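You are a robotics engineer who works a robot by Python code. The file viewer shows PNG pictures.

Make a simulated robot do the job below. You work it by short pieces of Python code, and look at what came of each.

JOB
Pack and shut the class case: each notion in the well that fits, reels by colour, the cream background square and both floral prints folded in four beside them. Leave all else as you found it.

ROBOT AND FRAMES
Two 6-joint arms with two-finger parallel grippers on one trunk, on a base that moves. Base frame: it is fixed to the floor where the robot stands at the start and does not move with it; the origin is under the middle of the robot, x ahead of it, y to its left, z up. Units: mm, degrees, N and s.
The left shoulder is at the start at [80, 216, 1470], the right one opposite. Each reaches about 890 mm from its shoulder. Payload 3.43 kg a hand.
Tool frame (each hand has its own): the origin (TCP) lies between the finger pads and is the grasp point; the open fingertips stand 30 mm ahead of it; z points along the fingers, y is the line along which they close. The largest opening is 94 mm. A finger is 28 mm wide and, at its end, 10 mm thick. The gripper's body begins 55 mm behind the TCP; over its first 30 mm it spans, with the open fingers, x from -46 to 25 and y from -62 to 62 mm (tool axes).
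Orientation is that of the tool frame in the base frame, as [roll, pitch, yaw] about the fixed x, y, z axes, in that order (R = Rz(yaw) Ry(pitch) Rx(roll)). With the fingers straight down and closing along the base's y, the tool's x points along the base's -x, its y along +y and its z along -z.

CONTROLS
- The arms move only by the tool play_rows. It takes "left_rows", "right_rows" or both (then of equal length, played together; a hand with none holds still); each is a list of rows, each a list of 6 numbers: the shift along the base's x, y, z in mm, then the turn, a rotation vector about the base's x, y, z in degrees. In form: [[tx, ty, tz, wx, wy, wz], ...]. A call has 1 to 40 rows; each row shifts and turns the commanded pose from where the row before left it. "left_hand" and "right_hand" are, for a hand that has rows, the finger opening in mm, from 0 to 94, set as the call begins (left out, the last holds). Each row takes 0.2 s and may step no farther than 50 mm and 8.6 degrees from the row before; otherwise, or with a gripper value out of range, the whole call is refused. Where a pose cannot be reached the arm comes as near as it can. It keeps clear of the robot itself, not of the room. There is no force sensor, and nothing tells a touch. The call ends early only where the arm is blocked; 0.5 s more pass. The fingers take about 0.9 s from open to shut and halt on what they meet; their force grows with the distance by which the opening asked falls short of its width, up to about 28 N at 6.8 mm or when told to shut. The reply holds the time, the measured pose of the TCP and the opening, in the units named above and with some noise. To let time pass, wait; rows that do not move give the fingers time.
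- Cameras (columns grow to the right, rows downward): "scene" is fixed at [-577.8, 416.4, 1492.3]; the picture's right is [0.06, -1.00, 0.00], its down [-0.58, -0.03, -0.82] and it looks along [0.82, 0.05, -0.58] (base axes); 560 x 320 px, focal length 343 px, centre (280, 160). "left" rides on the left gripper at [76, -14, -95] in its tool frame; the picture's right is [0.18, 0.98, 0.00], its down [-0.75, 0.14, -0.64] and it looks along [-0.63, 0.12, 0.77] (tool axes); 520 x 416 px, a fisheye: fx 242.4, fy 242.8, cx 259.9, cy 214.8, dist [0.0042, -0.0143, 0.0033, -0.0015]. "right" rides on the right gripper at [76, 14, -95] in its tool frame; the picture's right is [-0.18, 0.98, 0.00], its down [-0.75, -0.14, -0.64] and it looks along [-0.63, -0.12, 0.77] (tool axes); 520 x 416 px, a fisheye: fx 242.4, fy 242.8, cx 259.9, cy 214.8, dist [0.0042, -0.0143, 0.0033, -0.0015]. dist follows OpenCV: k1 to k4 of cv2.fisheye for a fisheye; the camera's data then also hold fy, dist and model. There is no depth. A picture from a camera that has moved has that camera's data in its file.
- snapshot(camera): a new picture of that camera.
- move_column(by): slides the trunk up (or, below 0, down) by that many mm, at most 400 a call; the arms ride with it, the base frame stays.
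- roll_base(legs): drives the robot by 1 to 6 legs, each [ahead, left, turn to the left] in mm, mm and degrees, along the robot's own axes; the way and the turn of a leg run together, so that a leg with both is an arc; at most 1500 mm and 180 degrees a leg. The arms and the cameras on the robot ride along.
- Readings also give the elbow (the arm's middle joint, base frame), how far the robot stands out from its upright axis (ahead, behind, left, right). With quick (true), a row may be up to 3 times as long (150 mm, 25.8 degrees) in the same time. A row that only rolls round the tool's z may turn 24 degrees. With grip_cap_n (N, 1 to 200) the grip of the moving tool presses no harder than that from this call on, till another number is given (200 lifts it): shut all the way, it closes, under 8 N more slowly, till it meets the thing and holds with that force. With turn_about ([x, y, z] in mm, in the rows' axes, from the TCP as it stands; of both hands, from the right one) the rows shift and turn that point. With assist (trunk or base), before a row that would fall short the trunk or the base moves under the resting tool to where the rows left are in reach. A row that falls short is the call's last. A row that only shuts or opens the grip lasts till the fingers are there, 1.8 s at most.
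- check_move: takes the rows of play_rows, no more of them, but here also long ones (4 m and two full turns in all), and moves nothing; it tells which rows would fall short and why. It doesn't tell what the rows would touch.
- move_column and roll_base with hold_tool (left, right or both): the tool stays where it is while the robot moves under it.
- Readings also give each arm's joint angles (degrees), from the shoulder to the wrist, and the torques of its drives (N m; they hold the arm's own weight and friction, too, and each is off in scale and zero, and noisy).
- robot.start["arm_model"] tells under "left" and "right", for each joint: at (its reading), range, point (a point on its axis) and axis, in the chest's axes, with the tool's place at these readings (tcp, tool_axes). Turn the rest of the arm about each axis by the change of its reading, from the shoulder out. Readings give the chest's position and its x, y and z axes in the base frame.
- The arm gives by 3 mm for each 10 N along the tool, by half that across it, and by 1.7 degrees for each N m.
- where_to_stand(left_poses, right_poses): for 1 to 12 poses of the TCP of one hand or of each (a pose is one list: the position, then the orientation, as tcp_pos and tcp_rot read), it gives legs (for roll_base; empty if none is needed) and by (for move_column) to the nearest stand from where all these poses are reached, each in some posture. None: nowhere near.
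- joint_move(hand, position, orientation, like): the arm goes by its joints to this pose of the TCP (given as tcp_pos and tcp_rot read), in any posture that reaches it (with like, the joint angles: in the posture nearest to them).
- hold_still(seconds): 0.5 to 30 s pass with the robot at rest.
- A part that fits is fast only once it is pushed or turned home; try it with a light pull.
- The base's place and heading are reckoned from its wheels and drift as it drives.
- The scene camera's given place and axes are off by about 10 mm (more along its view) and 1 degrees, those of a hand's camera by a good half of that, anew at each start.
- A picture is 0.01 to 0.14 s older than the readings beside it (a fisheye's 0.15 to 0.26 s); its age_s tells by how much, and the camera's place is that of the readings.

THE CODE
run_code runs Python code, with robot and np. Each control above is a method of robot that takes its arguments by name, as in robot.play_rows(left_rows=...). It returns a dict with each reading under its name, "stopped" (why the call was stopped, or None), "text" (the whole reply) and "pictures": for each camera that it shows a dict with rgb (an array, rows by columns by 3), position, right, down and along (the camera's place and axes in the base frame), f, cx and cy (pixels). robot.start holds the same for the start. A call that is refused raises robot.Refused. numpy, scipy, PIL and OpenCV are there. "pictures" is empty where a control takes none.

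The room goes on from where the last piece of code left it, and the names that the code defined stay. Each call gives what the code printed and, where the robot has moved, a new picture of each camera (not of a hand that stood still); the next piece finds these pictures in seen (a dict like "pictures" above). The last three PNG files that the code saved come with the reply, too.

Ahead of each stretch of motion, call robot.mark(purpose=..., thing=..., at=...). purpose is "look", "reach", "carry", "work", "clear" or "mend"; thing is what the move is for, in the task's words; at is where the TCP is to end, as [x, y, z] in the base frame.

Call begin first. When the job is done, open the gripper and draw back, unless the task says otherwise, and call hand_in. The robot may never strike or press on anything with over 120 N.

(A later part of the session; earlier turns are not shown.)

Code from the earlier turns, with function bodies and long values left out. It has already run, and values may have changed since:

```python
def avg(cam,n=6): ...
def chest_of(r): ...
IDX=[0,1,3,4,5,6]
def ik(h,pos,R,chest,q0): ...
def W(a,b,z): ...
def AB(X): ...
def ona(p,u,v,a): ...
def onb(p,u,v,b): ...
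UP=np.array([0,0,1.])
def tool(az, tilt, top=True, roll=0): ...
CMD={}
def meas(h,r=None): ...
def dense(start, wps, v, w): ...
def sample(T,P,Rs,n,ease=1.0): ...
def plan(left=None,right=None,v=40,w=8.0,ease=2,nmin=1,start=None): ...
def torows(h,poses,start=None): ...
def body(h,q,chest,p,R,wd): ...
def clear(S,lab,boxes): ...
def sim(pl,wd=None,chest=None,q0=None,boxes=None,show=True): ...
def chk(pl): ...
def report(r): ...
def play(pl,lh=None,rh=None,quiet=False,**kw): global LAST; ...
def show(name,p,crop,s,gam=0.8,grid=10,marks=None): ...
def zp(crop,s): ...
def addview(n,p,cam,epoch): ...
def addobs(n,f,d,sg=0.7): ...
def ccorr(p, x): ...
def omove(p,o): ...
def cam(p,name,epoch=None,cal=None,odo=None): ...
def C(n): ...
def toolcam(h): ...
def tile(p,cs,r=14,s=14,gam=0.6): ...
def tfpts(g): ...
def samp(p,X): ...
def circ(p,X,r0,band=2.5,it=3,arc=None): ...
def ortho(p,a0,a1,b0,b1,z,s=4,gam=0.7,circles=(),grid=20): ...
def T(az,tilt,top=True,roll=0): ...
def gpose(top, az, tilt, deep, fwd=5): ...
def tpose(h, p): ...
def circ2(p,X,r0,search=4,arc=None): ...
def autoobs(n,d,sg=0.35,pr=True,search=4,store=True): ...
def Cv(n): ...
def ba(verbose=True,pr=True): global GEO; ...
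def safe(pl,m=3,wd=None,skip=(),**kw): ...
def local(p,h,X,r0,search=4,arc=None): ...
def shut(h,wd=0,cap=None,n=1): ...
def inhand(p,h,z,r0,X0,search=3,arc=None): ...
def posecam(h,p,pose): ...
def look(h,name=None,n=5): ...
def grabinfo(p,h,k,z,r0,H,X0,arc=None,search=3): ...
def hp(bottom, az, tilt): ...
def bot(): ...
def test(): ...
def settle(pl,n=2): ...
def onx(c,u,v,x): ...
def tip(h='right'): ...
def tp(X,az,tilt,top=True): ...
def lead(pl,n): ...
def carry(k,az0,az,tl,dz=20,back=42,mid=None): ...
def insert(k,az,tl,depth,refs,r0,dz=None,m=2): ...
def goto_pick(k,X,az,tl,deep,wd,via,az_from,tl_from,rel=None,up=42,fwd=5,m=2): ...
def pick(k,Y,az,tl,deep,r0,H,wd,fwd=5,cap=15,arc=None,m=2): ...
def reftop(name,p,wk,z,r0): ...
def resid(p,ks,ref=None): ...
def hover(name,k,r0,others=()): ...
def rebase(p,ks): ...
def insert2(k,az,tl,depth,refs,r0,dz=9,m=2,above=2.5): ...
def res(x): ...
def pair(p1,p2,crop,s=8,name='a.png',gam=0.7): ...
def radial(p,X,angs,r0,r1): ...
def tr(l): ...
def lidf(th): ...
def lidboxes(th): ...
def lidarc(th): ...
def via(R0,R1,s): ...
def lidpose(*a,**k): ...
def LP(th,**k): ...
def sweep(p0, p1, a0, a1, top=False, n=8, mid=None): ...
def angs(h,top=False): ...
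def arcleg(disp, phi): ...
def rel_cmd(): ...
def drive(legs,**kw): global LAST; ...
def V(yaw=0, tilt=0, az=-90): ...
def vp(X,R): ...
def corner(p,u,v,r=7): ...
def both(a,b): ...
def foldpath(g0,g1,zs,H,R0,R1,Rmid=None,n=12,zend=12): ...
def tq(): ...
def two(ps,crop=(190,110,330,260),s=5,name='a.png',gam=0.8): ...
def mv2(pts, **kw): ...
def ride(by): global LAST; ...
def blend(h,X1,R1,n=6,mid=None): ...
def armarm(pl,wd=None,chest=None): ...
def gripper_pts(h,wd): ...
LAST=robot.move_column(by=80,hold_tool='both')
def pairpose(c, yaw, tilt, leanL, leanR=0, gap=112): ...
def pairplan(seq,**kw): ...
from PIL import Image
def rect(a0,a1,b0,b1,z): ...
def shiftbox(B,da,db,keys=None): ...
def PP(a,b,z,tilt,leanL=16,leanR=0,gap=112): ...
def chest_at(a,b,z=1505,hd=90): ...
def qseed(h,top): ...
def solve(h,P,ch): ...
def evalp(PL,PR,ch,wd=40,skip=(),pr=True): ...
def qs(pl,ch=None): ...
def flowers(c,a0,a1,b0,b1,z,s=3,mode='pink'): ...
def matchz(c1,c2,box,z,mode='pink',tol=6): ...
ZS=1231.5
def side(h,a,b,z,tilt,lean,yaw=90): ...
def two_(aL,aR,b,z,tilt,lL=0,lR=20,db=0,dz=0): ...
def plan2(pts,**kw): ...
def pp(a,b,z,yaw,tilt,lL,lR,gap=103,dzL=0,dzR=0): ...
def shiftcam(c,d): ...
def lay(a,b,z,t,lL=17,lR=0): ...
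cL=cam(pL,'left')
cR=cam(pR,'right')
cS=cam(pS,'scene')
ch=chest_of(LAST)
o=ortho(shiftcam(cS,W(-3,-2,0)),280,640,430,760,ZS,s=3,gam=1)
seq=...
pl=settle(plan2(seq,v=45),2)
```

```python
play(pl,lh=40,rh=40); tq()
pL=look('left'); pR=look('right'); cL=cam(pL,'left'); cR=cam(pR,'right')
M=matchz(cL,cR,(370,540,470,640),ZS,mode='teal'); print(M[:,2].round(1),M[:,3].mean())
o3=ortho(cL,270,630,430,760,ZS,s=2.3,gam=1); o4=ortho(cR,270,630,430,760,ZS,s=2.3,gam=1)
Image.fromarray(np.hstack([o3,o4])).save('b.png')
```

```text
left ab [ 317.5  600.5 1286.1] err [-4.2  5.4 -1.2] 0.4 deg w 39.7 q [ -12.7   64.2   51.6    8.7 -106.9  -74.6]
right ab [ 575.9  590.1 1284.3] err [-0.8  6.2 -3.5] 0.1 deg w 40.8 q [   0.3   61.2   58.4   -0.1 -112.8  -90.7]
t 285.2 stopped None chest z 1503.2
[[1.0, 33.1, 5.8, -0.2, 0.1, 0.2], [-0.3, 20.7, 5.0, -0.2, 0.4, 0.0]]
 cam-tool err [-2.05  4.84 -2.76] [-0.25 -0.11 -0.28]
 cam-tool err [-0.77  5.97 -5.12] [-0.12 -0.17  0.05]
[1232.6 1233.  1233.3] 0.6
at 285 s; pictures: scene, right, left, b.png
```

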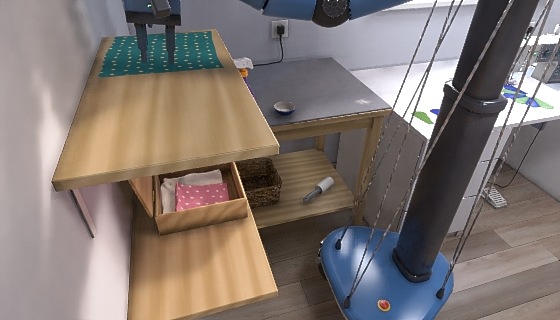

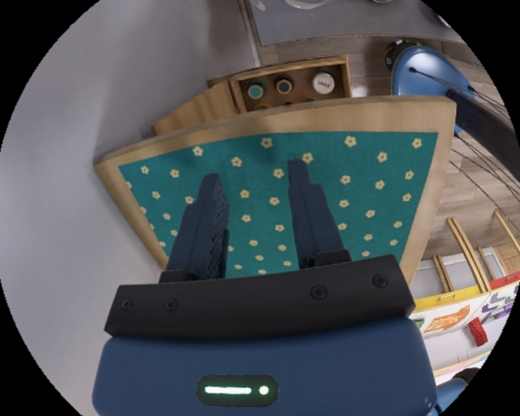

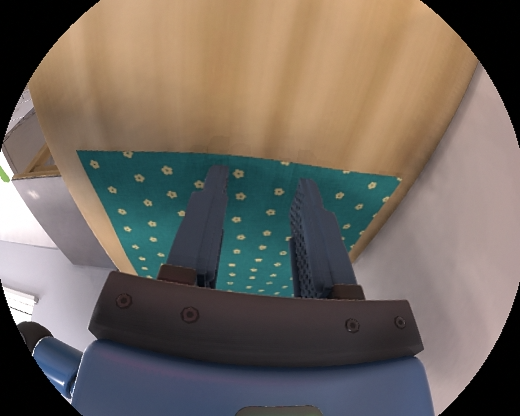

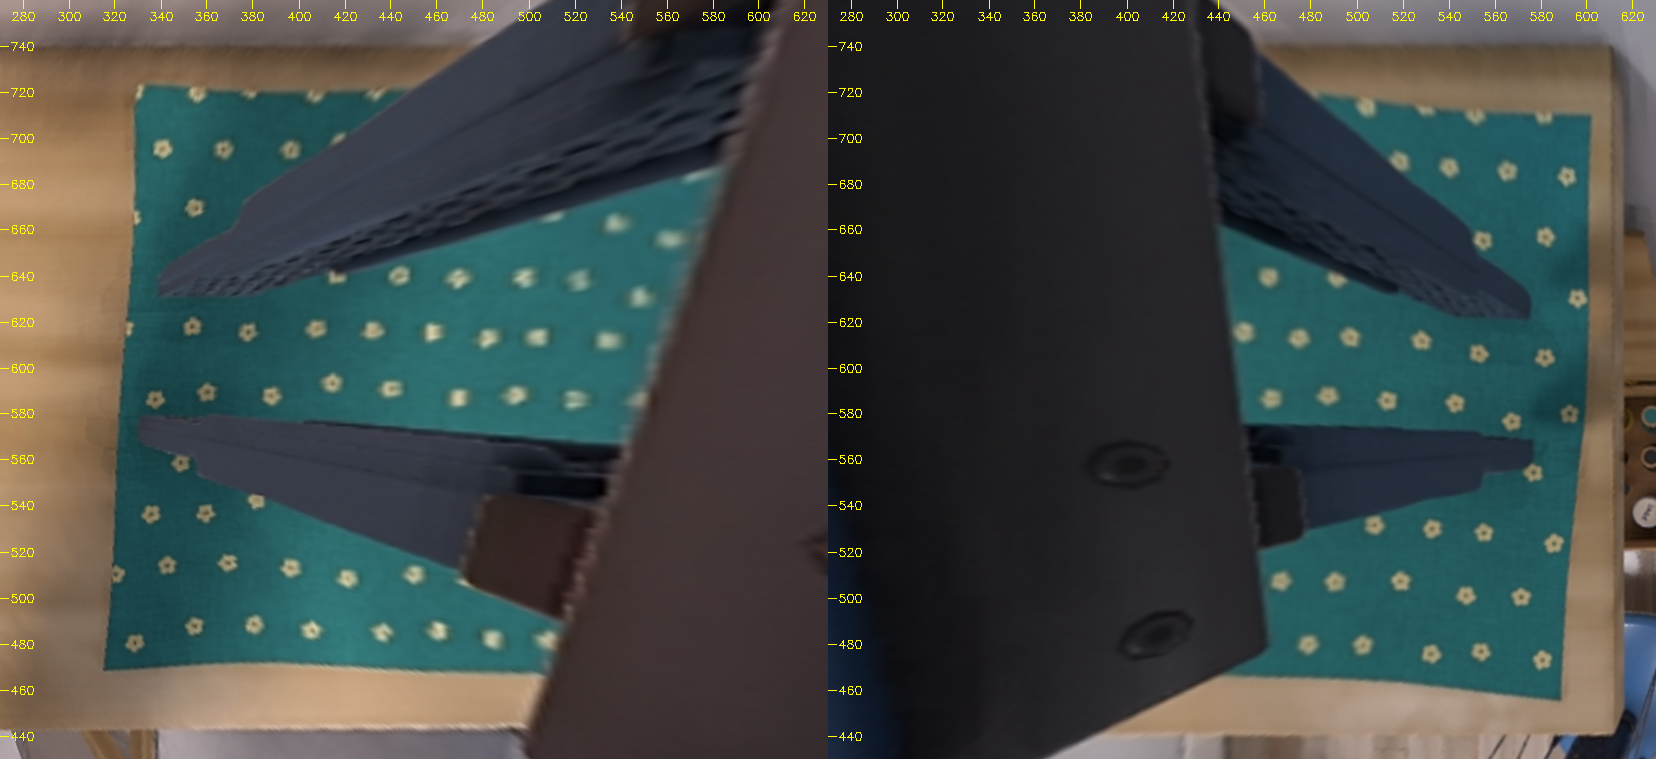

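```python
e0={h:AB(meas(h)[0]-CMD[h][0]) for h in CMD}; Y=87.3
pl=plan(left=[side('left',338,597,ZS+13,1.5,10,Y),side('left',339.5,596.5,ZS+7,0,10,Y),(*side('left',339.5,596.5,ZS+1,0,10,Y),4)],
        right=[side('right',583,585.5,ZS+11,1.5,0,Y),side('right',584,585,ZS+5.5,0,0,Y),(*side('right',584,585,ZS-0.5,0,0,Y),4)],v=12)
play(settle(safe(pl,m=-4),1)); tq(); print({h:AB(meas(h)[0]-CMD[h][0])-e0[h] for h in CMD})
```

```text
left 6 rows ik 0.0 min [ -14.   64.   36.    9. -108.  -74.] max [ -13.   70.   52.   10. -103.  -74.] {'upper': (-1, 'grip', 5)}
right 6 rows ik 0.0 min [   1.   61.   48.   -0. -114.  -91.] max [   1.   65.   60.    0. -112.  -91.] {'upper': (0, 'grip', 5)}
left ab [ 331.1  601.2 1263.2] err [-3.2  4.4  1.2] 0.1 deg w 39.7 q [ -13.3   72.4   30.3    9.8 -100.3  -74.7]
right ab [ 583.2  588.5 1261.6] err [-0.8  3.5  0.6] 0.4 deg w 40.5 q [   1.    65.6   44.9    0.2 -110.4  -91.4]
t 286.6 stopped None chest z 1504.7
[[0.9, 28.7, 3.7, -0.4, -0.3, 0.2], [-0.2, 17.7, 2.9, -0.1, 0.1, 0.0]]
{'left': array([ 1. , -1. ,  2.4]), 'right': array([ 0. , -2.7,  4.1])}
at 287 s; pictures: scene, right, left
```

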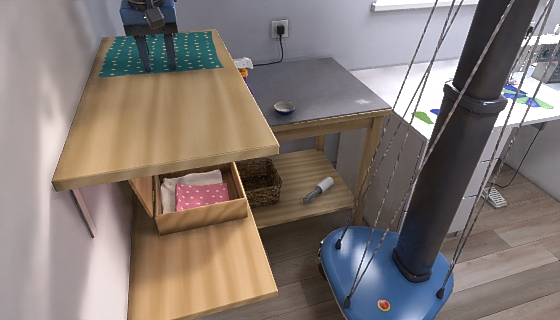

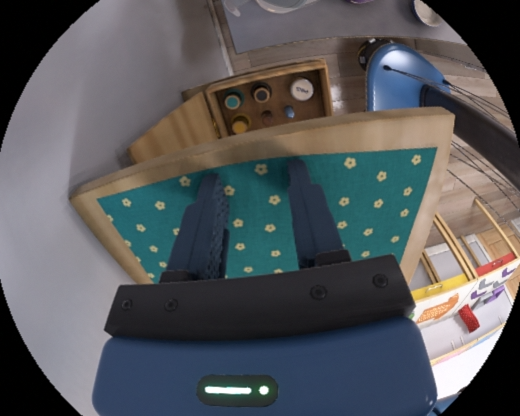

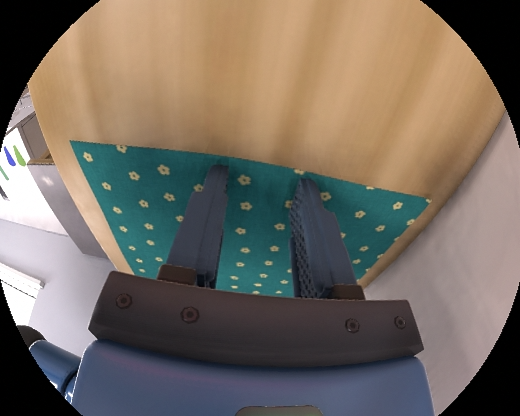

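```python
robot.mark(purpose='work',thing='teal floral print: first fold',at=W(580,475,1270).round().tolist())
play({h:[CMD[h]] for h in CMD},lh=0,rh=0); 
def tt(a,b,z,yaw,tilt): return pp(a,b,z,yaw,tilt,10,0,244.8,2,0)
pl=plan2([tt(461.7,594,ZS+12,87.3,4),tt(461,610,ZS+45,87.8,17),tt(460,635,ZS+90,89,29),tt(459,664,ZS+126,90,34)],v=20); qs(pl)
if min(LAST['left_width'],LAST['right_width'])>0.6: play(settle(safe(pl,m=-4),2))
pS=avg('scene',4); cS=cam(pS,'scene'); show('a.png',cS,(70,0,250,110),8)
```

```text
left ab [ 331.2  601.4 1262.7] err [-3.1  4.6  0.7] 0.1 deg w 2.2 q [ -13.3   72.1   30.9    9.9 -100.6  -74.6]
right ab [ 582.9  589.8 1260.6] err [-1.1  4.8 -0.4] 0.4 deg w 2.1 q [   1.    65.6   44.9    0.1 -110.4  -91.4]
t 291.8 stopped None chest z 1504.8
left [-103, -104, -104, -102, -100, -98, -96, -95, -94]
right [-112, -112, -110, -107, -105, -102, -100, -98, -97]
left 9 rows ik 0.0 min [ -15.   60.   37.   -0. -104.  -75.] max [-14.  69.  69.  10. -94. -74.] {'upper': (4, 'grip', 0)}
right 9 rows ik 0.0 min [   1.   58.   49.    0. -112.  -93.] max [  1.  64.  74.   2. -97. -91.] {'upper': (5, 'grip', 0)}
left ab [ 328.4  653.7 1381.4] err [-3.   6.2 -2.6] 0.3 deg w 2.1 q [-14.6  64.1  64.8   0.2 -94.  -75.5]
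right ab [ 580.5  652.9 1379.5] err [-0.9  5.7 -2.9] 0.3 deg w 2.1 q [  1.   62.5  68.4   2.3 -96.8 -92.8]
t 294.2 stopped None chest z 1505.1
at 295 s; pictures: scene, right, left, a.png
```

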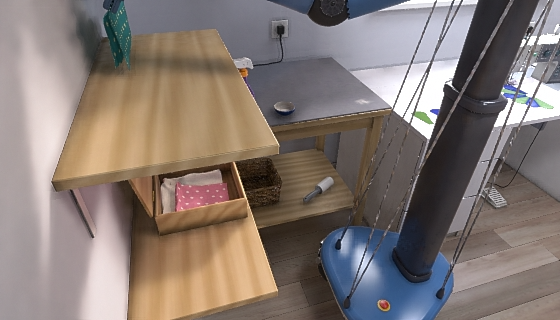

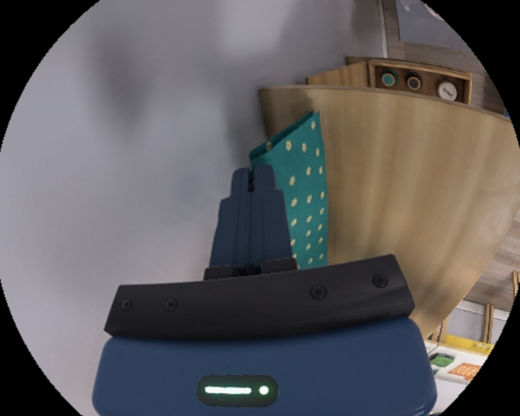

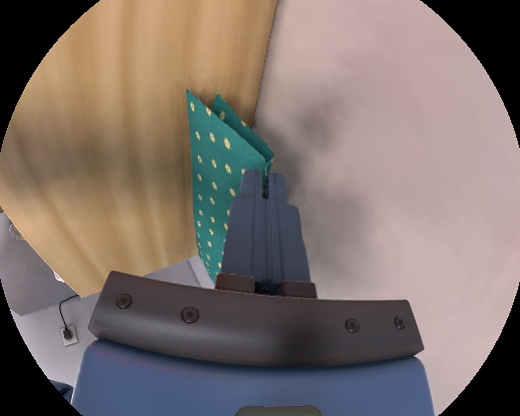

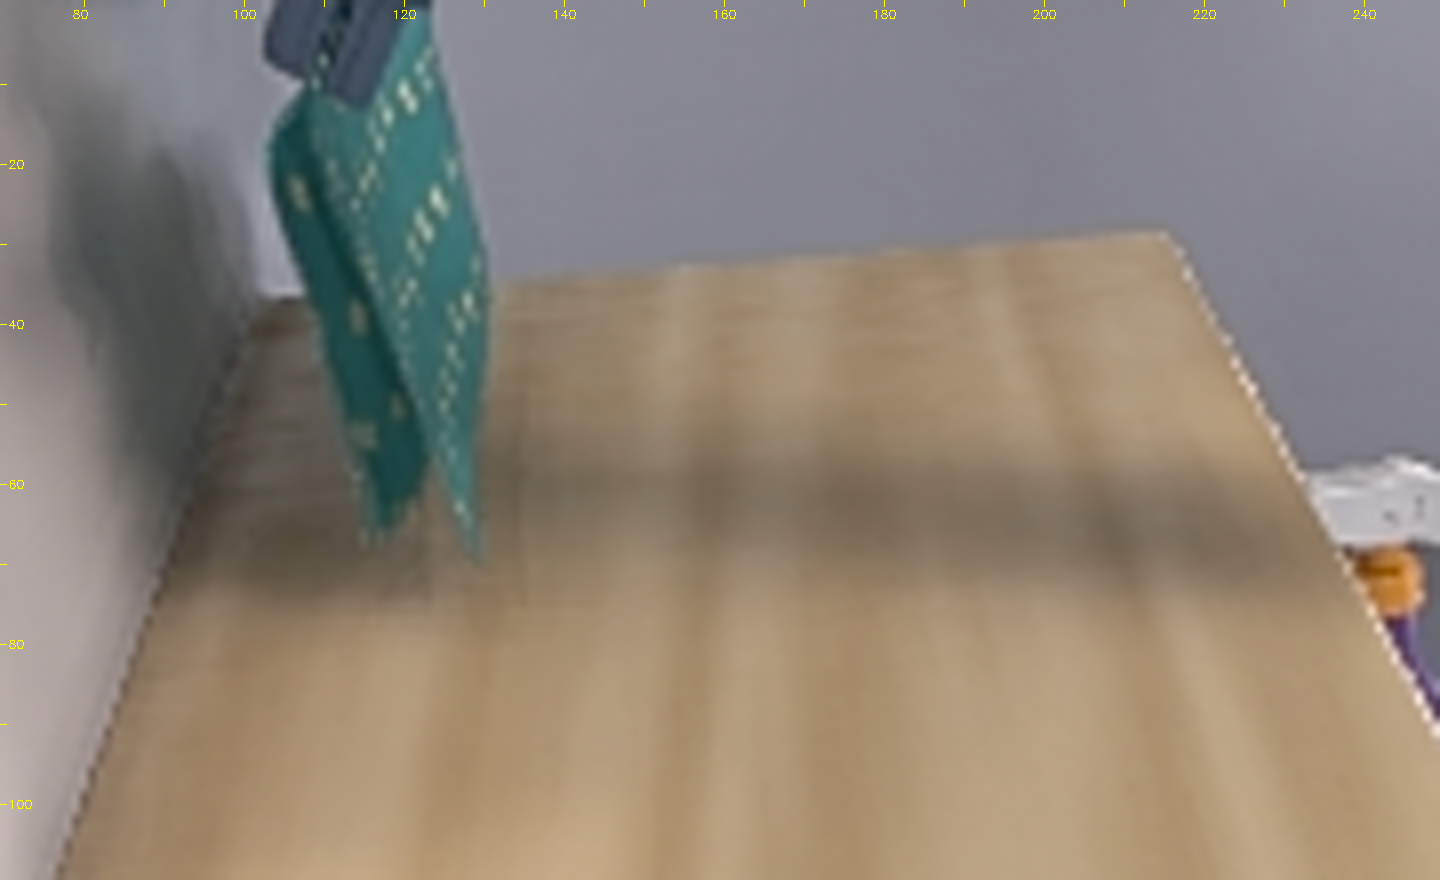

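```python
evalp(vp(W(459,603,ZS+5),T(-1,22,True)),vp(W(459,505,ZS+10),T(3,51,False)),chest_of(LAST))
pl=plan2([tt(459,648,ZS+109,90,34),tt(459,618,ZS+89,90,34),tt(459,574,ZS+57,90,35),tt(459,528,ZS+28,90,35),tt(459,495,ZS+15,90,35)],v=18); qs(pl)
play(settle(safe(pl),1))
pS=avg('scene',4); cS=cam(pS,'scene'); show('a.png',cS,(100,0,280,110),8)
```

```text
L ([-29, 66, 43, -11, -89, -151], 0.0, {'upper': (47, 'grip'), 'wall': (95, 'grip')}) 
  R ([-13, 19, 119, -6, -88, 5], 0.0, {'upper': (32, 'grip'), 'wall': (268, 'grip')})  armarm 14
left [-95, -96, -97, -99, -100, -101, -101, -102, -102, -103, -104, -104, -105, -105]
right [-98, -99, -101, -102, -103, -104, -104, -105, -106, -106, -107, -108, -108, -109]
left 14 rows ik 0.0 min [ -22.   31.   68.   -5. -105.  -75.] max [-15.  62. 110.  -0. -95. -71.] {'upper': (11, 'grip', 13)}
right 14 rows ik 0.0 min [   1.   29.   71.    2. -109.  -94.] max [  3.  61. 114.   3. -98. -93.] {'upper': (11, 'grip', 13)}
left ab [ 329.   483.2 1268.8] err [-2.4  5.2 -3.9] 0.4 deg w 2.1 q [ -21.3   31.3  109.2   -4.1 -104.7  -71.3]
right ab [ 578.9  482.7 1267.1] err [-2.5  4.9 -4. ] 0.3 deg w 2.1 q [   2.4   29.3  113.2    3.  -107.9  -93.3]
t 298.8 stopped None chest z 1504.9
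at 299 s; pictures: scene, right, left, a.png
```

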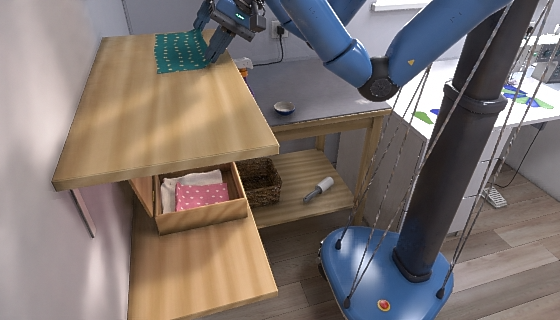

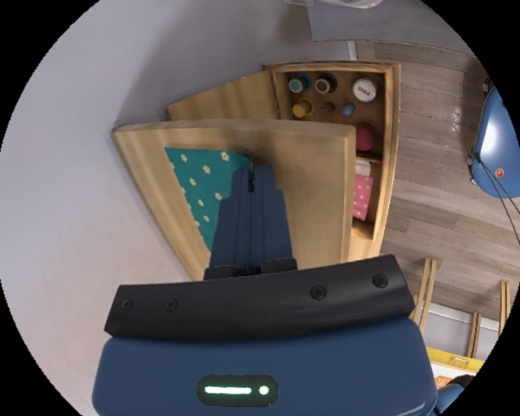

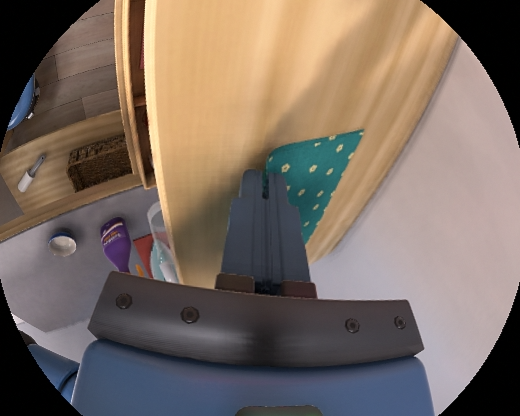

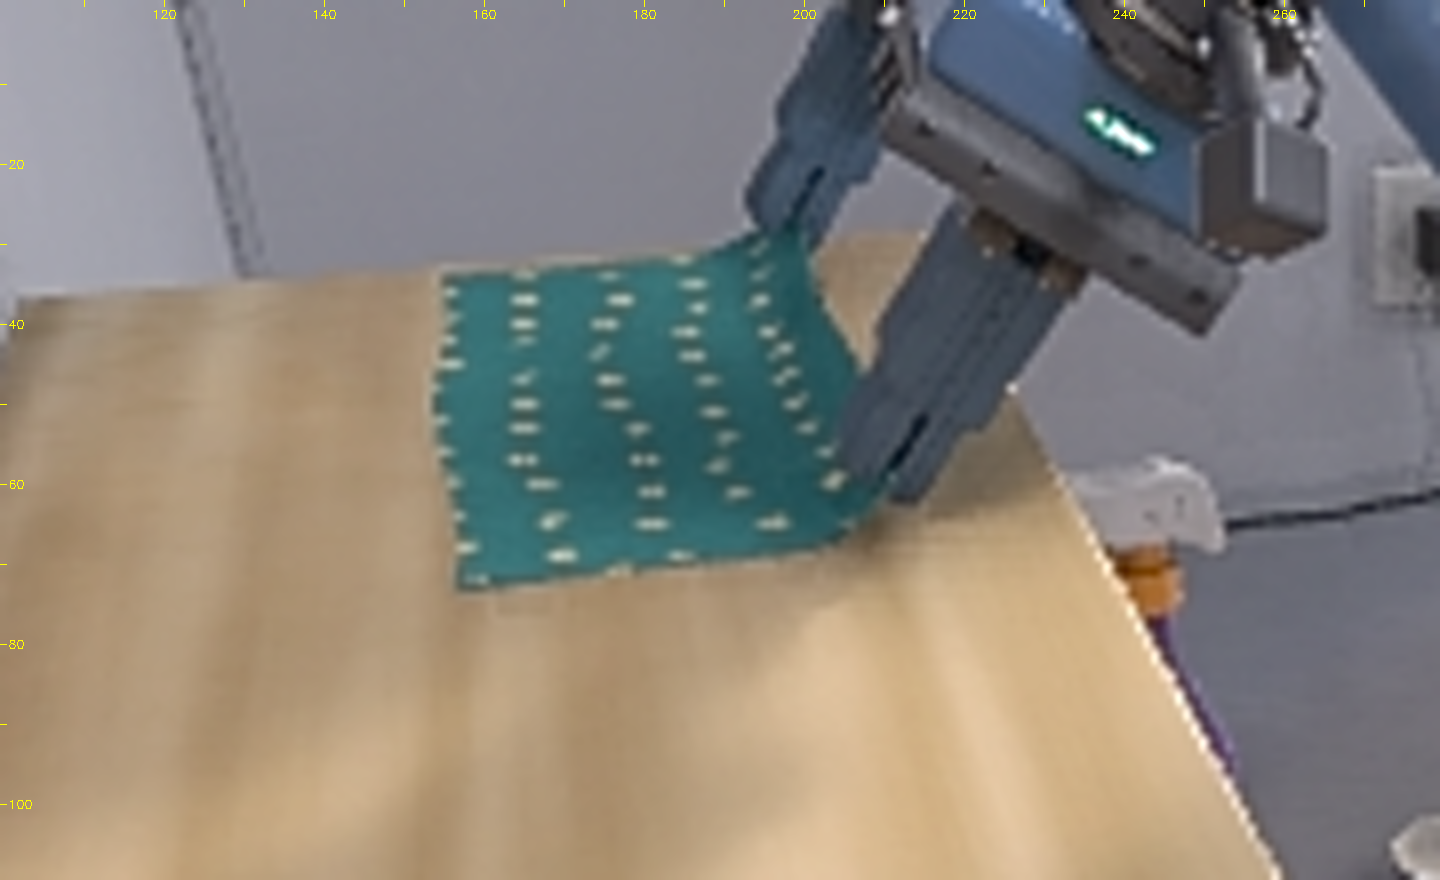

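```python
RLf=T(0,17,True); RRn=T(4,52,False)
evalp(vp(W(459,603,ZS+5),RLf),vp(W(459,505,ZS+10),RRn),chest_of(LAST))
play({h:[CMD[h]] for h in CMD},lh=13,rh=13,quiet=True)
robot.mark(purpose='reach',thing='teal floral print: middle of the doubled strip',at=W(459,482,1262).round().tolist())
play(safe(plan2([tt(459,489,ZS+27,90,35),tt(459,483,ZS+42,90,39)],v=16,ease=1)),quiet=True)
pl=settle(plan(left=blend('left',W(459,602,ZS+27),RLf,6,UP*14),right=blend('right',W(459,498,ZS+30),RRn,6,UP*10),v=40,w=8.5),2)
aa=armarm(pl,wd={'left':40,'right':40}); print([x[0] for x in aa]); qs(pl); safe(pl,wd={'left':40,'right':40}); chk(pl)
if min(x[0] for x in aa)>=15:
    play(pl,lh=40,rh=40); tq()
    pL=look('left'); pR=look('right'); cL=cam(pL,'left'); cR=cam(pR,'right')
    o1=ortho(cL,290,630,440,640,1234,s=2.4,gam=1); o2=ortho(cR,290,630,440,640,1234,s=2.4,gam=1)
    pS=avg('scene',4); cS=cam(pS,'scene'); o3=ortho(shiftcam(cS,W(5,-4,0)),290,630,440,640,1233,s=2.4,gam=1)
    Image.fromarray(np.vstack([np.hstack([o1,o2]),np.hstack([o3,0*o3])])).save('b.png')
```

```text
L ([-28, 72, 30, -9, -88, -150], 0.0, {'upper': (50, 'grip'), 'wall': (82, 'grip')}) 
  R ([-13, 19, 120, -5, -86, 4], 0.0, {'upper': (31, 'grip'), 'wall': (268, 'grip')})  armarm 34
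left 3 rows ik 0.0 min [ -23.   31.  111.   -7. -107.  -72.] max [ -22.   31.  116.   -5. -106.  -71.] {'upper': (14, 'grip', 0)}
right 3 rows ik 0.0 min [   3.   28.  115.    3. -110.  -93.] max [   3.   29.  120.    4. -110.  -93.] {'upper': (14, 'grip', 0)}
[164, 148, 128, 107, 88, 73, 60, 53, 48, 45, 31, 28, 31, 31, 31]
left [-107, -107, -108, -108, -108, -108, -107, -106, -104, -101, -97, -93, -91, -91, -91]
right [-110, -109, -108, -107, -106, -104, -102, -100, -98, -95, -93, -91, -90, -90, -90]
left 15 rows ik 0.0 min [ -28.   31.   32.   -9. -108. -150.] max [-23.  73. 115.  -3. -91. -74.] {}
right 15 rows ik 0.0 min [ -13.   20.  120.   -5. -110.  -91.] max [  3.  28. 123.   5. -90.   4.] {}
every row is in reach
left ab [ 456.2  599.5 1283.9] err [-2.8  6.2 -3.3] 0.5 deg w 39.7 q [ -28.1   75.1   27.6   -9.1  -88.3 -149.7]
right ab [ 458.3  480.  1277. ] err [-2.4  5.6 -3. ] 0.2 deg w 39.7 q [-13.2  20.4 121.1  -5.2 -89.6   4. ]
t 304.2 stopped None chest z 1506.1
[[1.4, 35.1, 6.0, -0.5, 0.1, 0.3], [0.4, 12.3, 4.7, -0.1, 1.2, 0.1]]
 cam-tool err [-2.62  5.88 -2.6 ] [-0.08  0.39  0.28]
 cam-tool err [-2.55  4.99 -3.32] [ 0.17 -0.06 -0.1 ]
at 304 s; pictures: scene, right, left, b.png
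```

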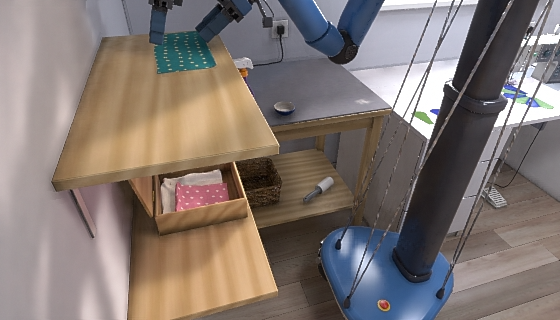

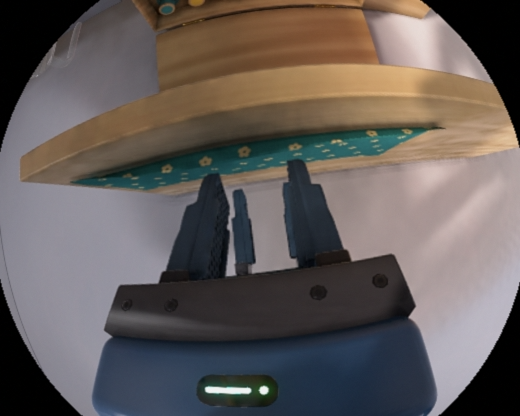

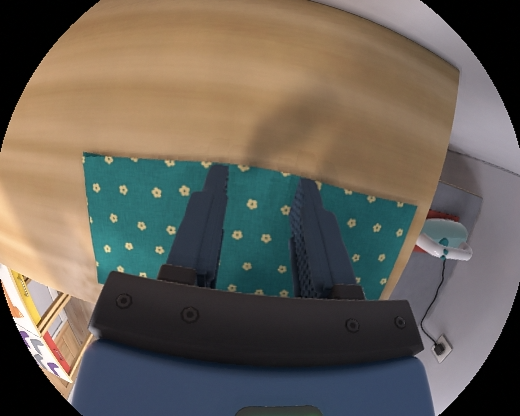

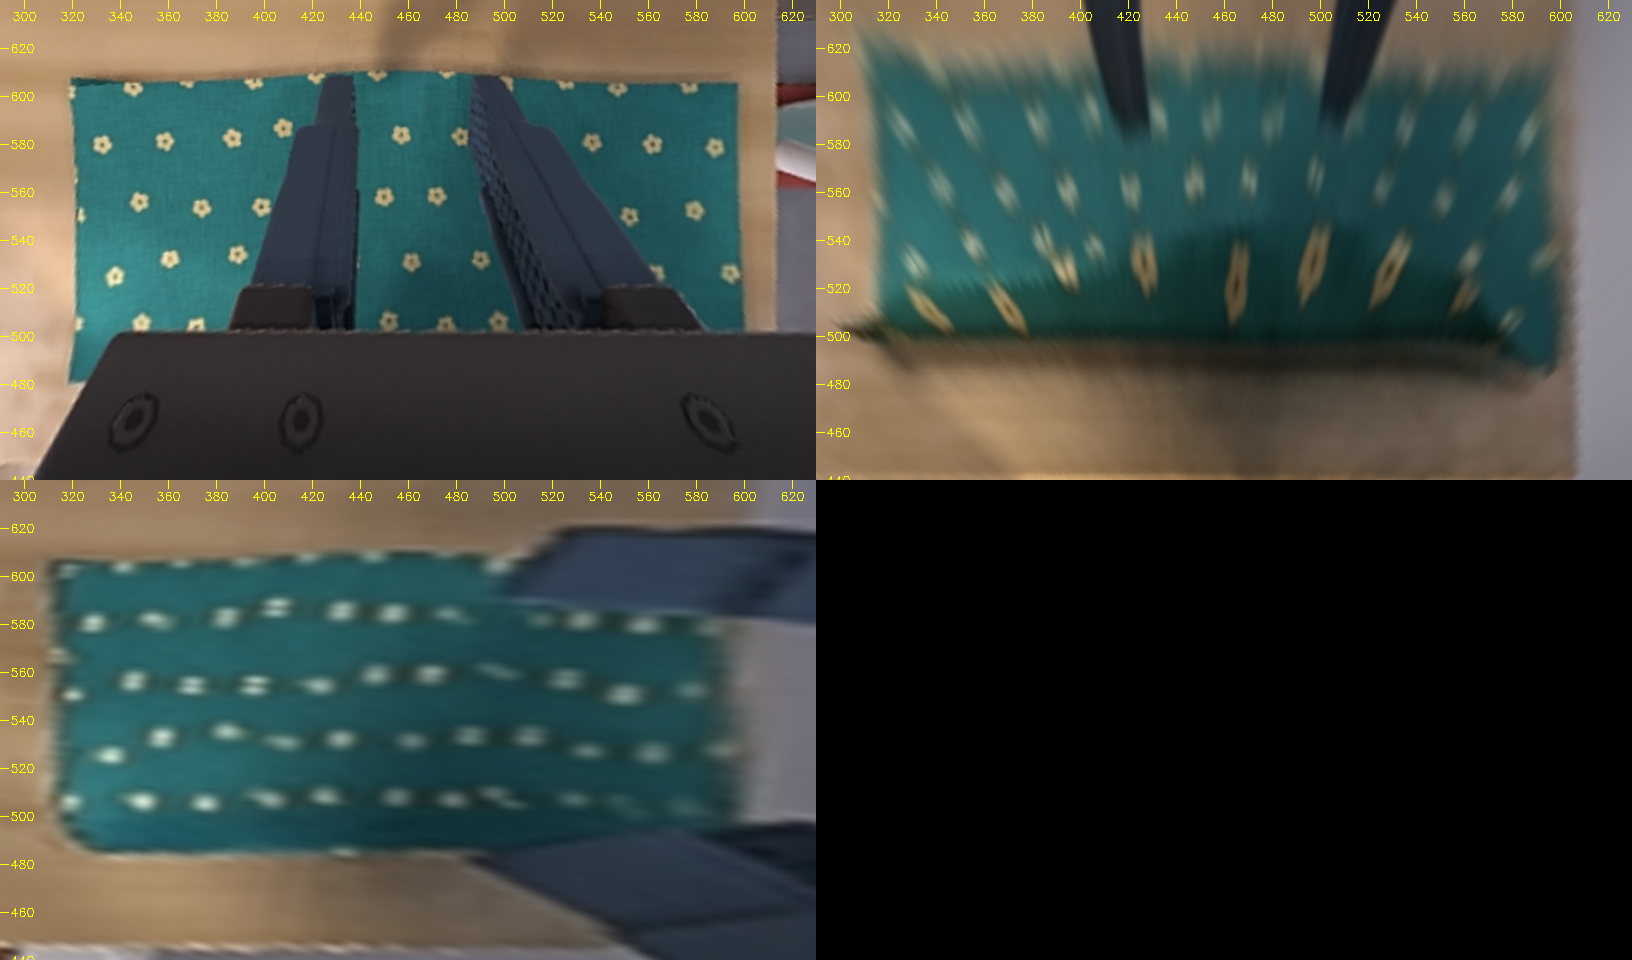

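```python
e0={h:AB(meas(h)[0]-CMD[h][0]) for h in CMD}
pl=plan(right=[vp(W(459.5,505,ZS+17),RRn),(*vp(W(459.5,506.5,ZS+10.2),RRn),4)],left=[vp(W(459.5,605,ZS+10),RLf),(*vp(W(459.5,605.5,ZS+3.2),RLf),4)],v=12)
play(settle(safe(pl,m=-4),1)); tq(); print({h:AB(meas(h)[0]-CMD[h][0])-e0[h] for h in CMD})
```

```text
left 6 rows ik 0.0 min [ -28.   73.   27.   -9.  -90. -150.] max [ -28.   73.   32.   -9.  -86. -149.] {'upper': (0, 'grip', 5)}
right 6 rows ik 0.0 min [-13.  19. 119.  -5. -90.   4.] max [-13.  20. 122.  -5. -86.   4.] {'upper': (0, 'grip', 5)}
left ab [ 456.7  600.9 1263.6] err [-2.8  4.2  0.2] 0.5 deg w 39.7 q [ -28.    76.1   21.6   -9.1  -83.  -148.8]
right ab [ 460.2  485.8 1260.9] err [-1.   2.9  0.7] 0.6 deg w 39.7 q [-12.9  19.2 118.5  -4.8 -85.4   4.1]
t 305.7 stopped None chest z 1505.0
[[1.1, 30.7, 4.7, -0.3, -0.2, 0.2], [-0.1, 7.5, 1.9, -0.1, -0.0, 0.1]]
{'left': array([-0.1, -2. ,  3.5]), 'right': array([ 1.4, -2.7,  3.7])}
at 306 s; pictures: scene, right, left
```

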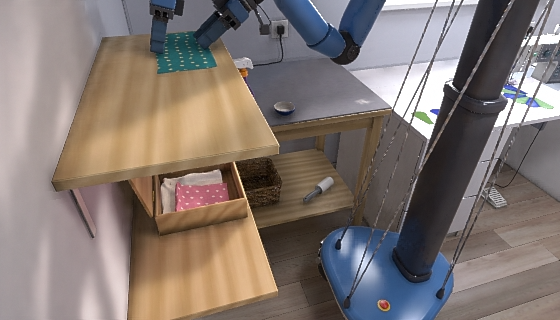

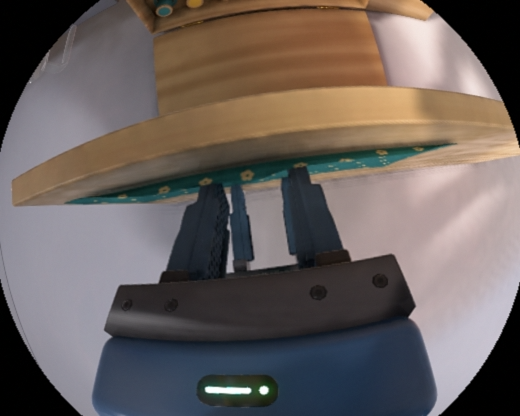

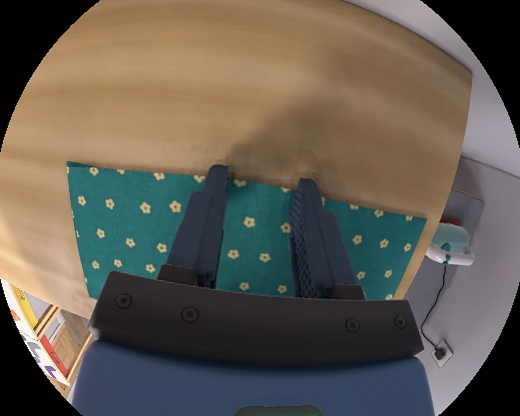

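```python
robot.mark(purpose='work',thing='teal floral print: second fold',at=W(420,430,1370).round().tolist())
play({h:[CMD[h]] for h in CMD},lh=0,rh=0); G=99
pl=plan2([pp(459,555,ZS+12,1,0,-17,52,G,5,11),pp(456,549,ZS+40,7,6,-18,51,G,5,10)],v=14)
aa=[x[0] for x in armarm(pl)]; print(aa)
if min(LAST['left_width'],LAST['right_width'])>0.6 and min(aa)>10: play(settle(safe(pl,m=-4),2))
pS=avg('scene',4); cS=cam(pS,'scene'); show('a.png',cS,(100,0,280,110),8)
pts=[pp(440,524,ZS+98,28,28,-17,46,G,3,6),pp(400,466,ZS+134,57,53,-8,32,G,1,4),pp(350,398,ZS+104,82,60,0,21,G,0,2)]
pl=settle(plan2(pts,v=32,w=7),1); qs(pl); print([x[0] for x in armarm(pl)]); sim(pl); chk(pl)
```

```text
left ab [ 456.6  600.7 1263.6] err [-2.9  3.9  0.2] 0.5 deg w 8.8 q [ -27.9   78.    17.7   -8.7  -81.5 -148.6]
right ab [ 460.3  486.2 1261.1] err [-0.8  3.3  0.9] 0.5 deg w 4.1 q [-12.9  19.3 118.4  -5.  -85.4   4. ]
t 310.9 stopped None chest z 1505.2
[38, 34, 26, 22, 21, 20]
left 6 rows ik 0.0 min [ -28.   68.   25.   -9.  -96. -149.] max [ -27.   75.   46.   -6.  -85. -144.] {'upper': (3, 'grip', 0)}
right 6 rows ik 0.0 min [-14.  19. 119.  -8. -94.  -3.] max [-13.  23. 122.  -5. -87.   6.] {'upper': (3, 'grip', 0)}
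left ab [ 445.1  594.9 1301.4] err [-3.   6.3 -3.5] 0.1 deg w 8.8 q [ -26.7   68.3   44.9   -6.   -95.3 -144.1]
right ab [ 462.6  481.6 1297. ] err [-0.3  5.1 -3.3] 0.3 deg w 2.6 q [-13.4  23.4 121.4  -6.4 -93.7  -3. ]
t 312.8 stopped None chest z 1504.7
left [-98, -100, -102, -104, -105, -105, -105, -105, -104, -103, -103, -102, -102, -101, -100, -100]
right [-95, -97, -99, -101, -103, -104, -105, -105, -105, -105, -105, -103, -100, -98, -98, -98]
[20, 23, 30, 35, 42, 45, 42, 40, 40, 42, 42, 41, 40, 40, 41, 41]
left 16 rows ikerr 0.0 end [ -30.8   17.7  141.   -22.4 -100.4  -80.8] 
   min [ -31.   18.   50.  -22. -105. -143.] max [-23.  66. 141.   2. -98. -81.] maxstep 9.0 
   {'upper': (43, 'grip', 0)}
right 16 rows ikerr 0.0 end [-21.   14.  145.7  -2.  -97.5 -77.6] 
   min [ -21.   14.  123.   -9. -105.  -78.] max [-13.  28. 146.  -2. -95.  -5.] maxstep 6.0 
   {'upper': (42, 'grip', 0)}
   arm-arm 20
every row is in reach
at 313 s; pictures: scene, right, left, a.png
```

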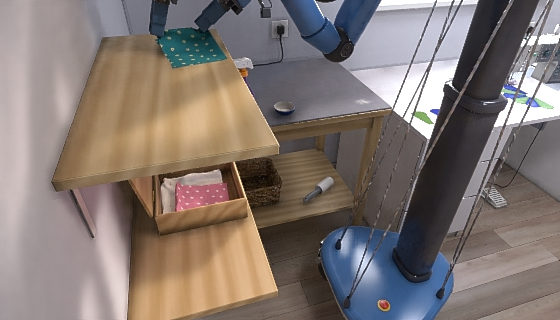

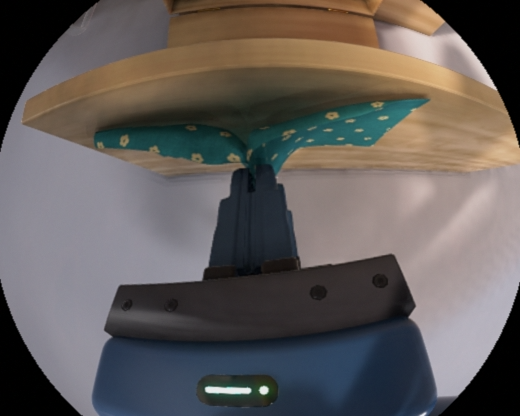

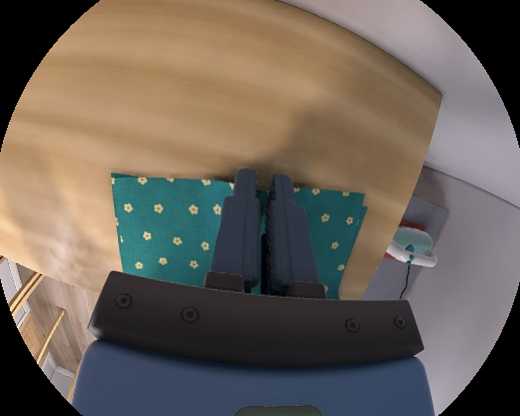

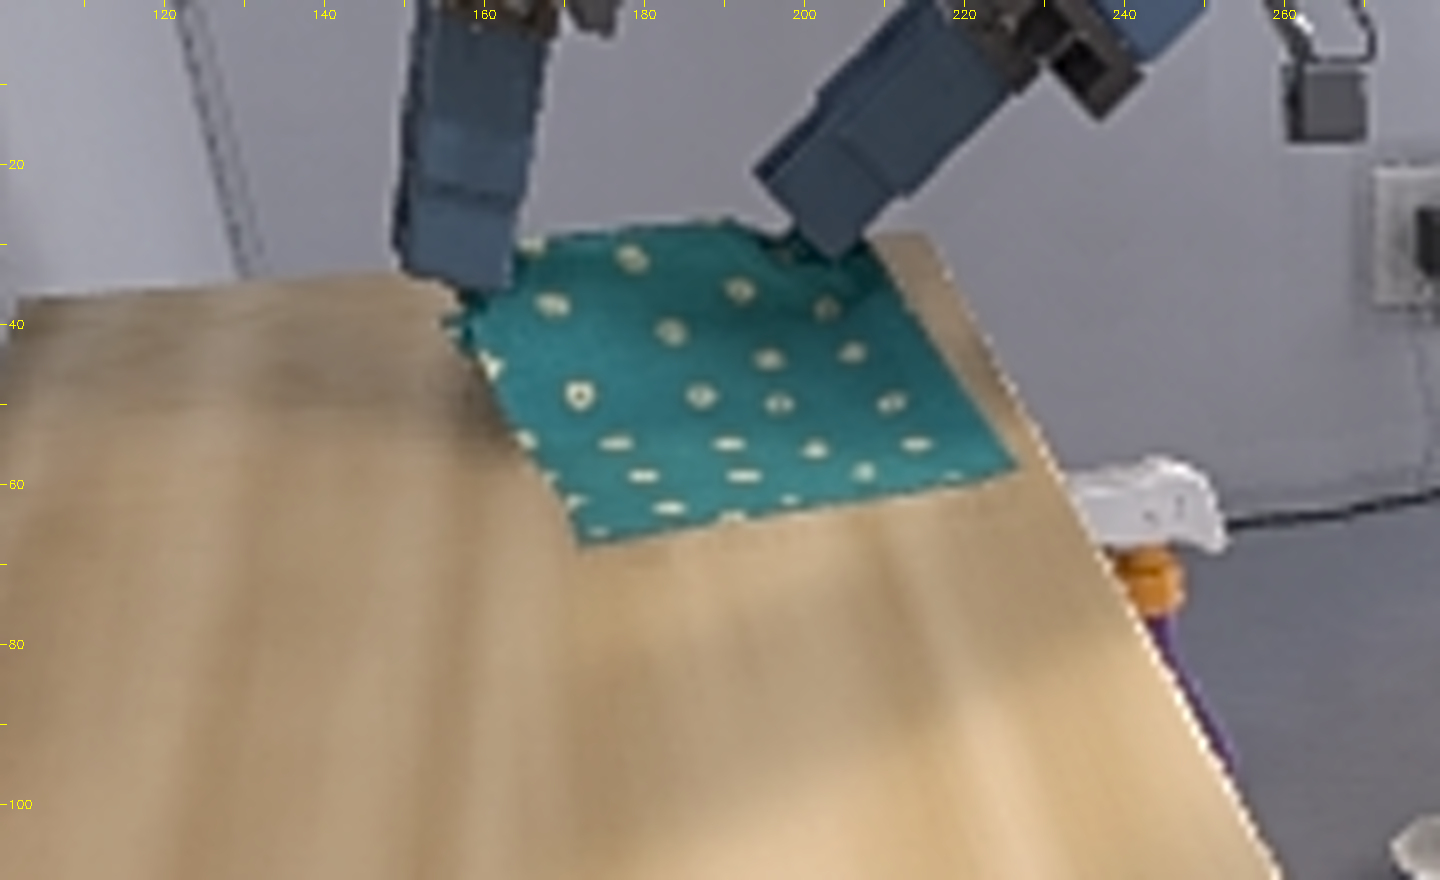

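```python
pL=look('left',n=8); pR=look('right',n=8); cL=cam(pL,'left'); cR=cam(pR,'right')
show('a.png',cL,(200,150,330,290),8,gam=0.55); show('b.png',cR,(200,120,320,220),9,gam=0.55)
o1=ortho(cL,300,620,440,640,1236,s=3,gam=.8); Image.fromarray(o1).save('c.png')
```

```text
cam-tool err [-3.86  6.04 -2.27] [-0.17  0.12 -0.21]
 cam-tool err [-2.64  4.52 -5.39] [ 0.06 -0.07  0.22]
at 313 s; pictures: a.png, b.png, c.png
```

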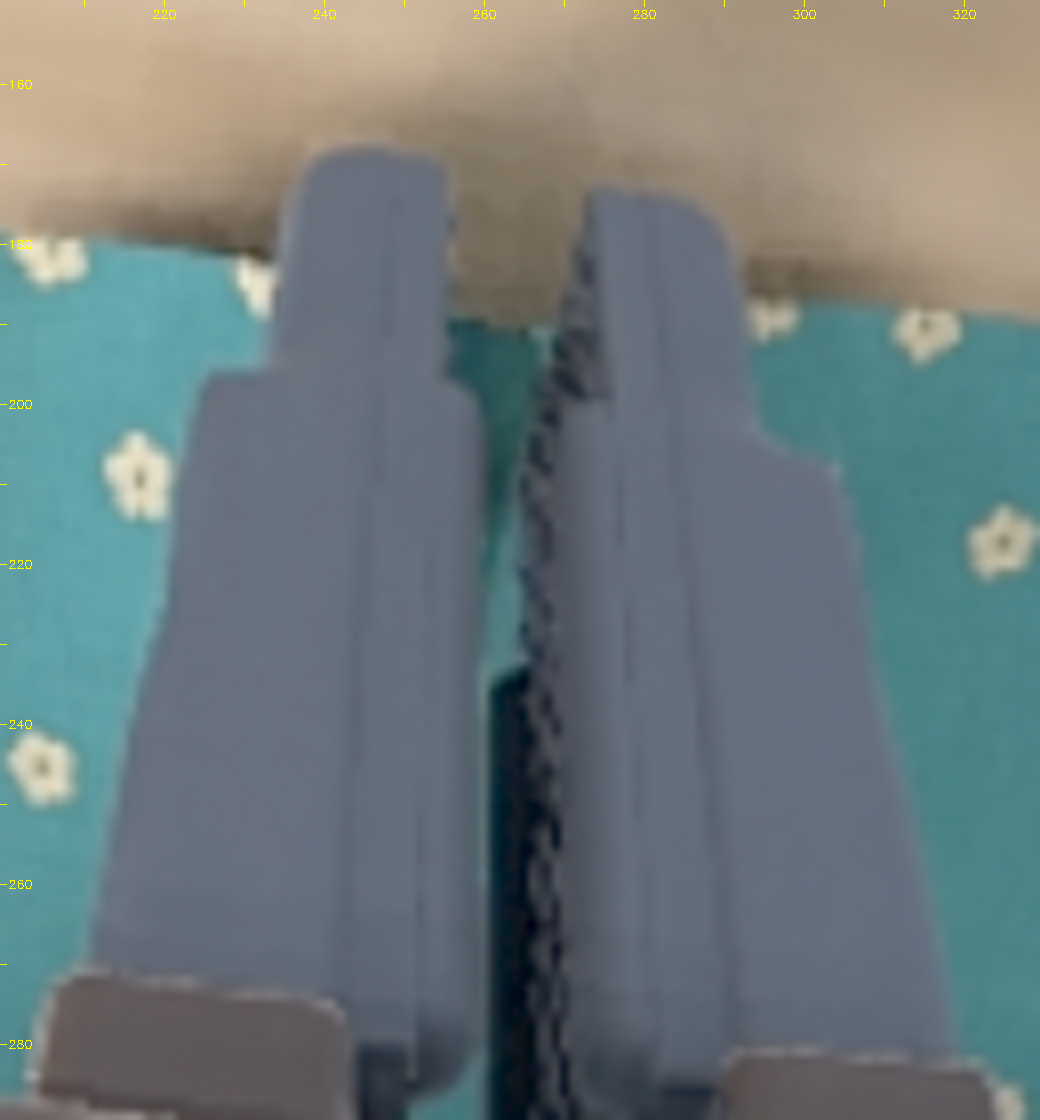

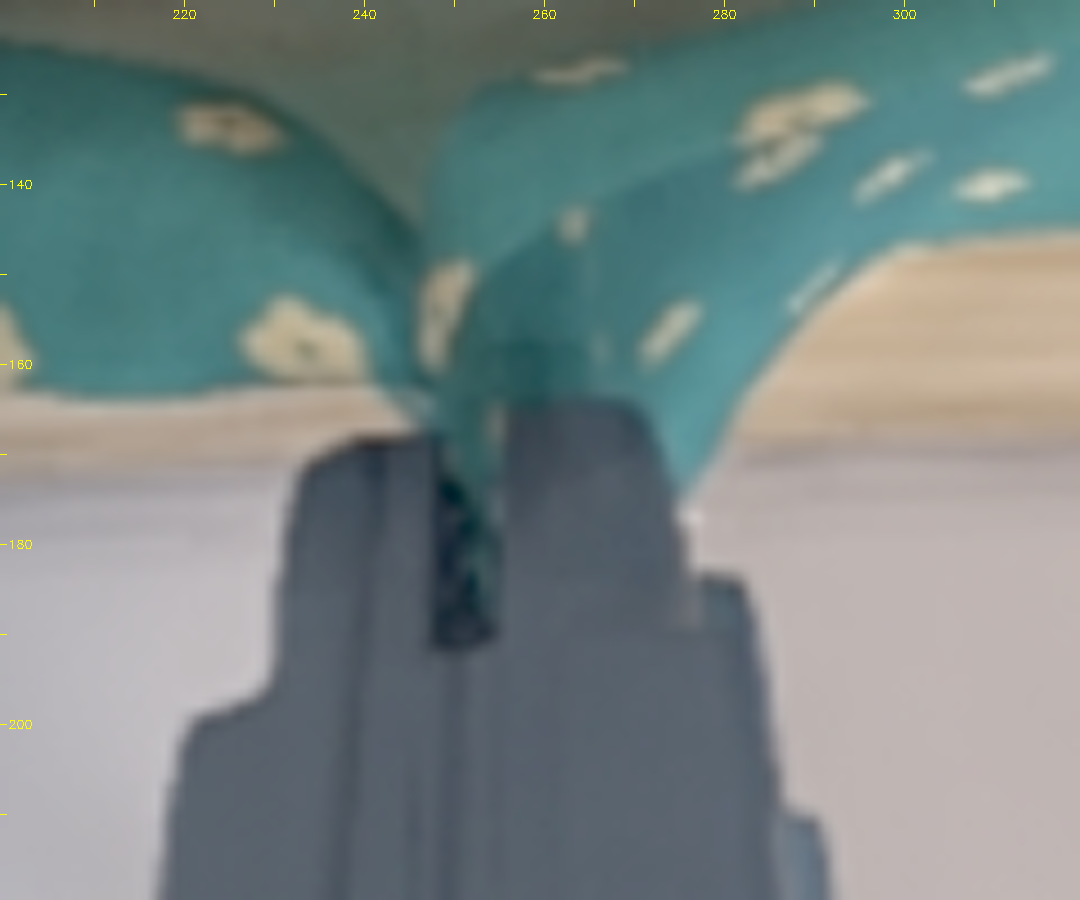

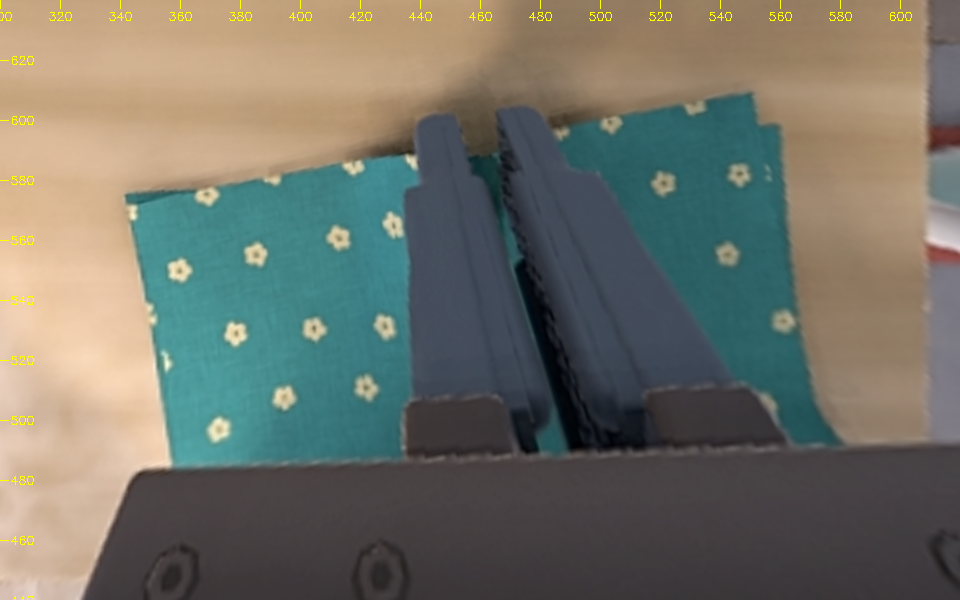

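```python
robot.mark(purpose='carry',thing='teal floral print, folded in four',at=W(375,600,925).round().tolist())
play(safe(pl))
pS=avg('scene',4); cS=cam(pS,'scene'); show('a.png',cS,(170,0,330,120),8)
pL=look('left'); pR=look('right'); cL=cam(pL,'left'); cR=cam(pR,'right')
show('b.png',cL,(90,40,310,260),4,gam=0.6); show('c.png',cR,(210,40,430,260),4,gam=0.6)
```

```text
left 16 rows ik 0.0 min [ -31.   18.   50.  -22. -105. -143.] max [-23.  66. 141.   2. -98. -81.] {}
right 16 rows ik 0.0 min [ -21.   14.  123.   -9. -105.  -78.] max [-13.  28. 146.  -2. -95.  -5.] {}
left ab [ 295.8  384.6 1346.6] err [-1.6  5.4 -3.9] 0.7 deg w 1.8 q [ -29.6   17.5  140.5  -20.8 -100.   -80.6]
right ab [ 403.9  370.  1348.2] err [-2.4  4.4 -3.3] 0.4 deg w 1.9 q [-21.   14.  144.8  -1.6 -96.7 -77.7]
t 316.4 stopped None chest z 1504.7
 cam-tool err [-2.37  5.2  -2.7 ] [-0.4  -0.39 -0.17]
 cam-tool err [-1.93  2.96 -4.27] [-0.04  0.04  0.43]
at 317 s; pictures: scene, right, left, a.png, b.png, c.png
```

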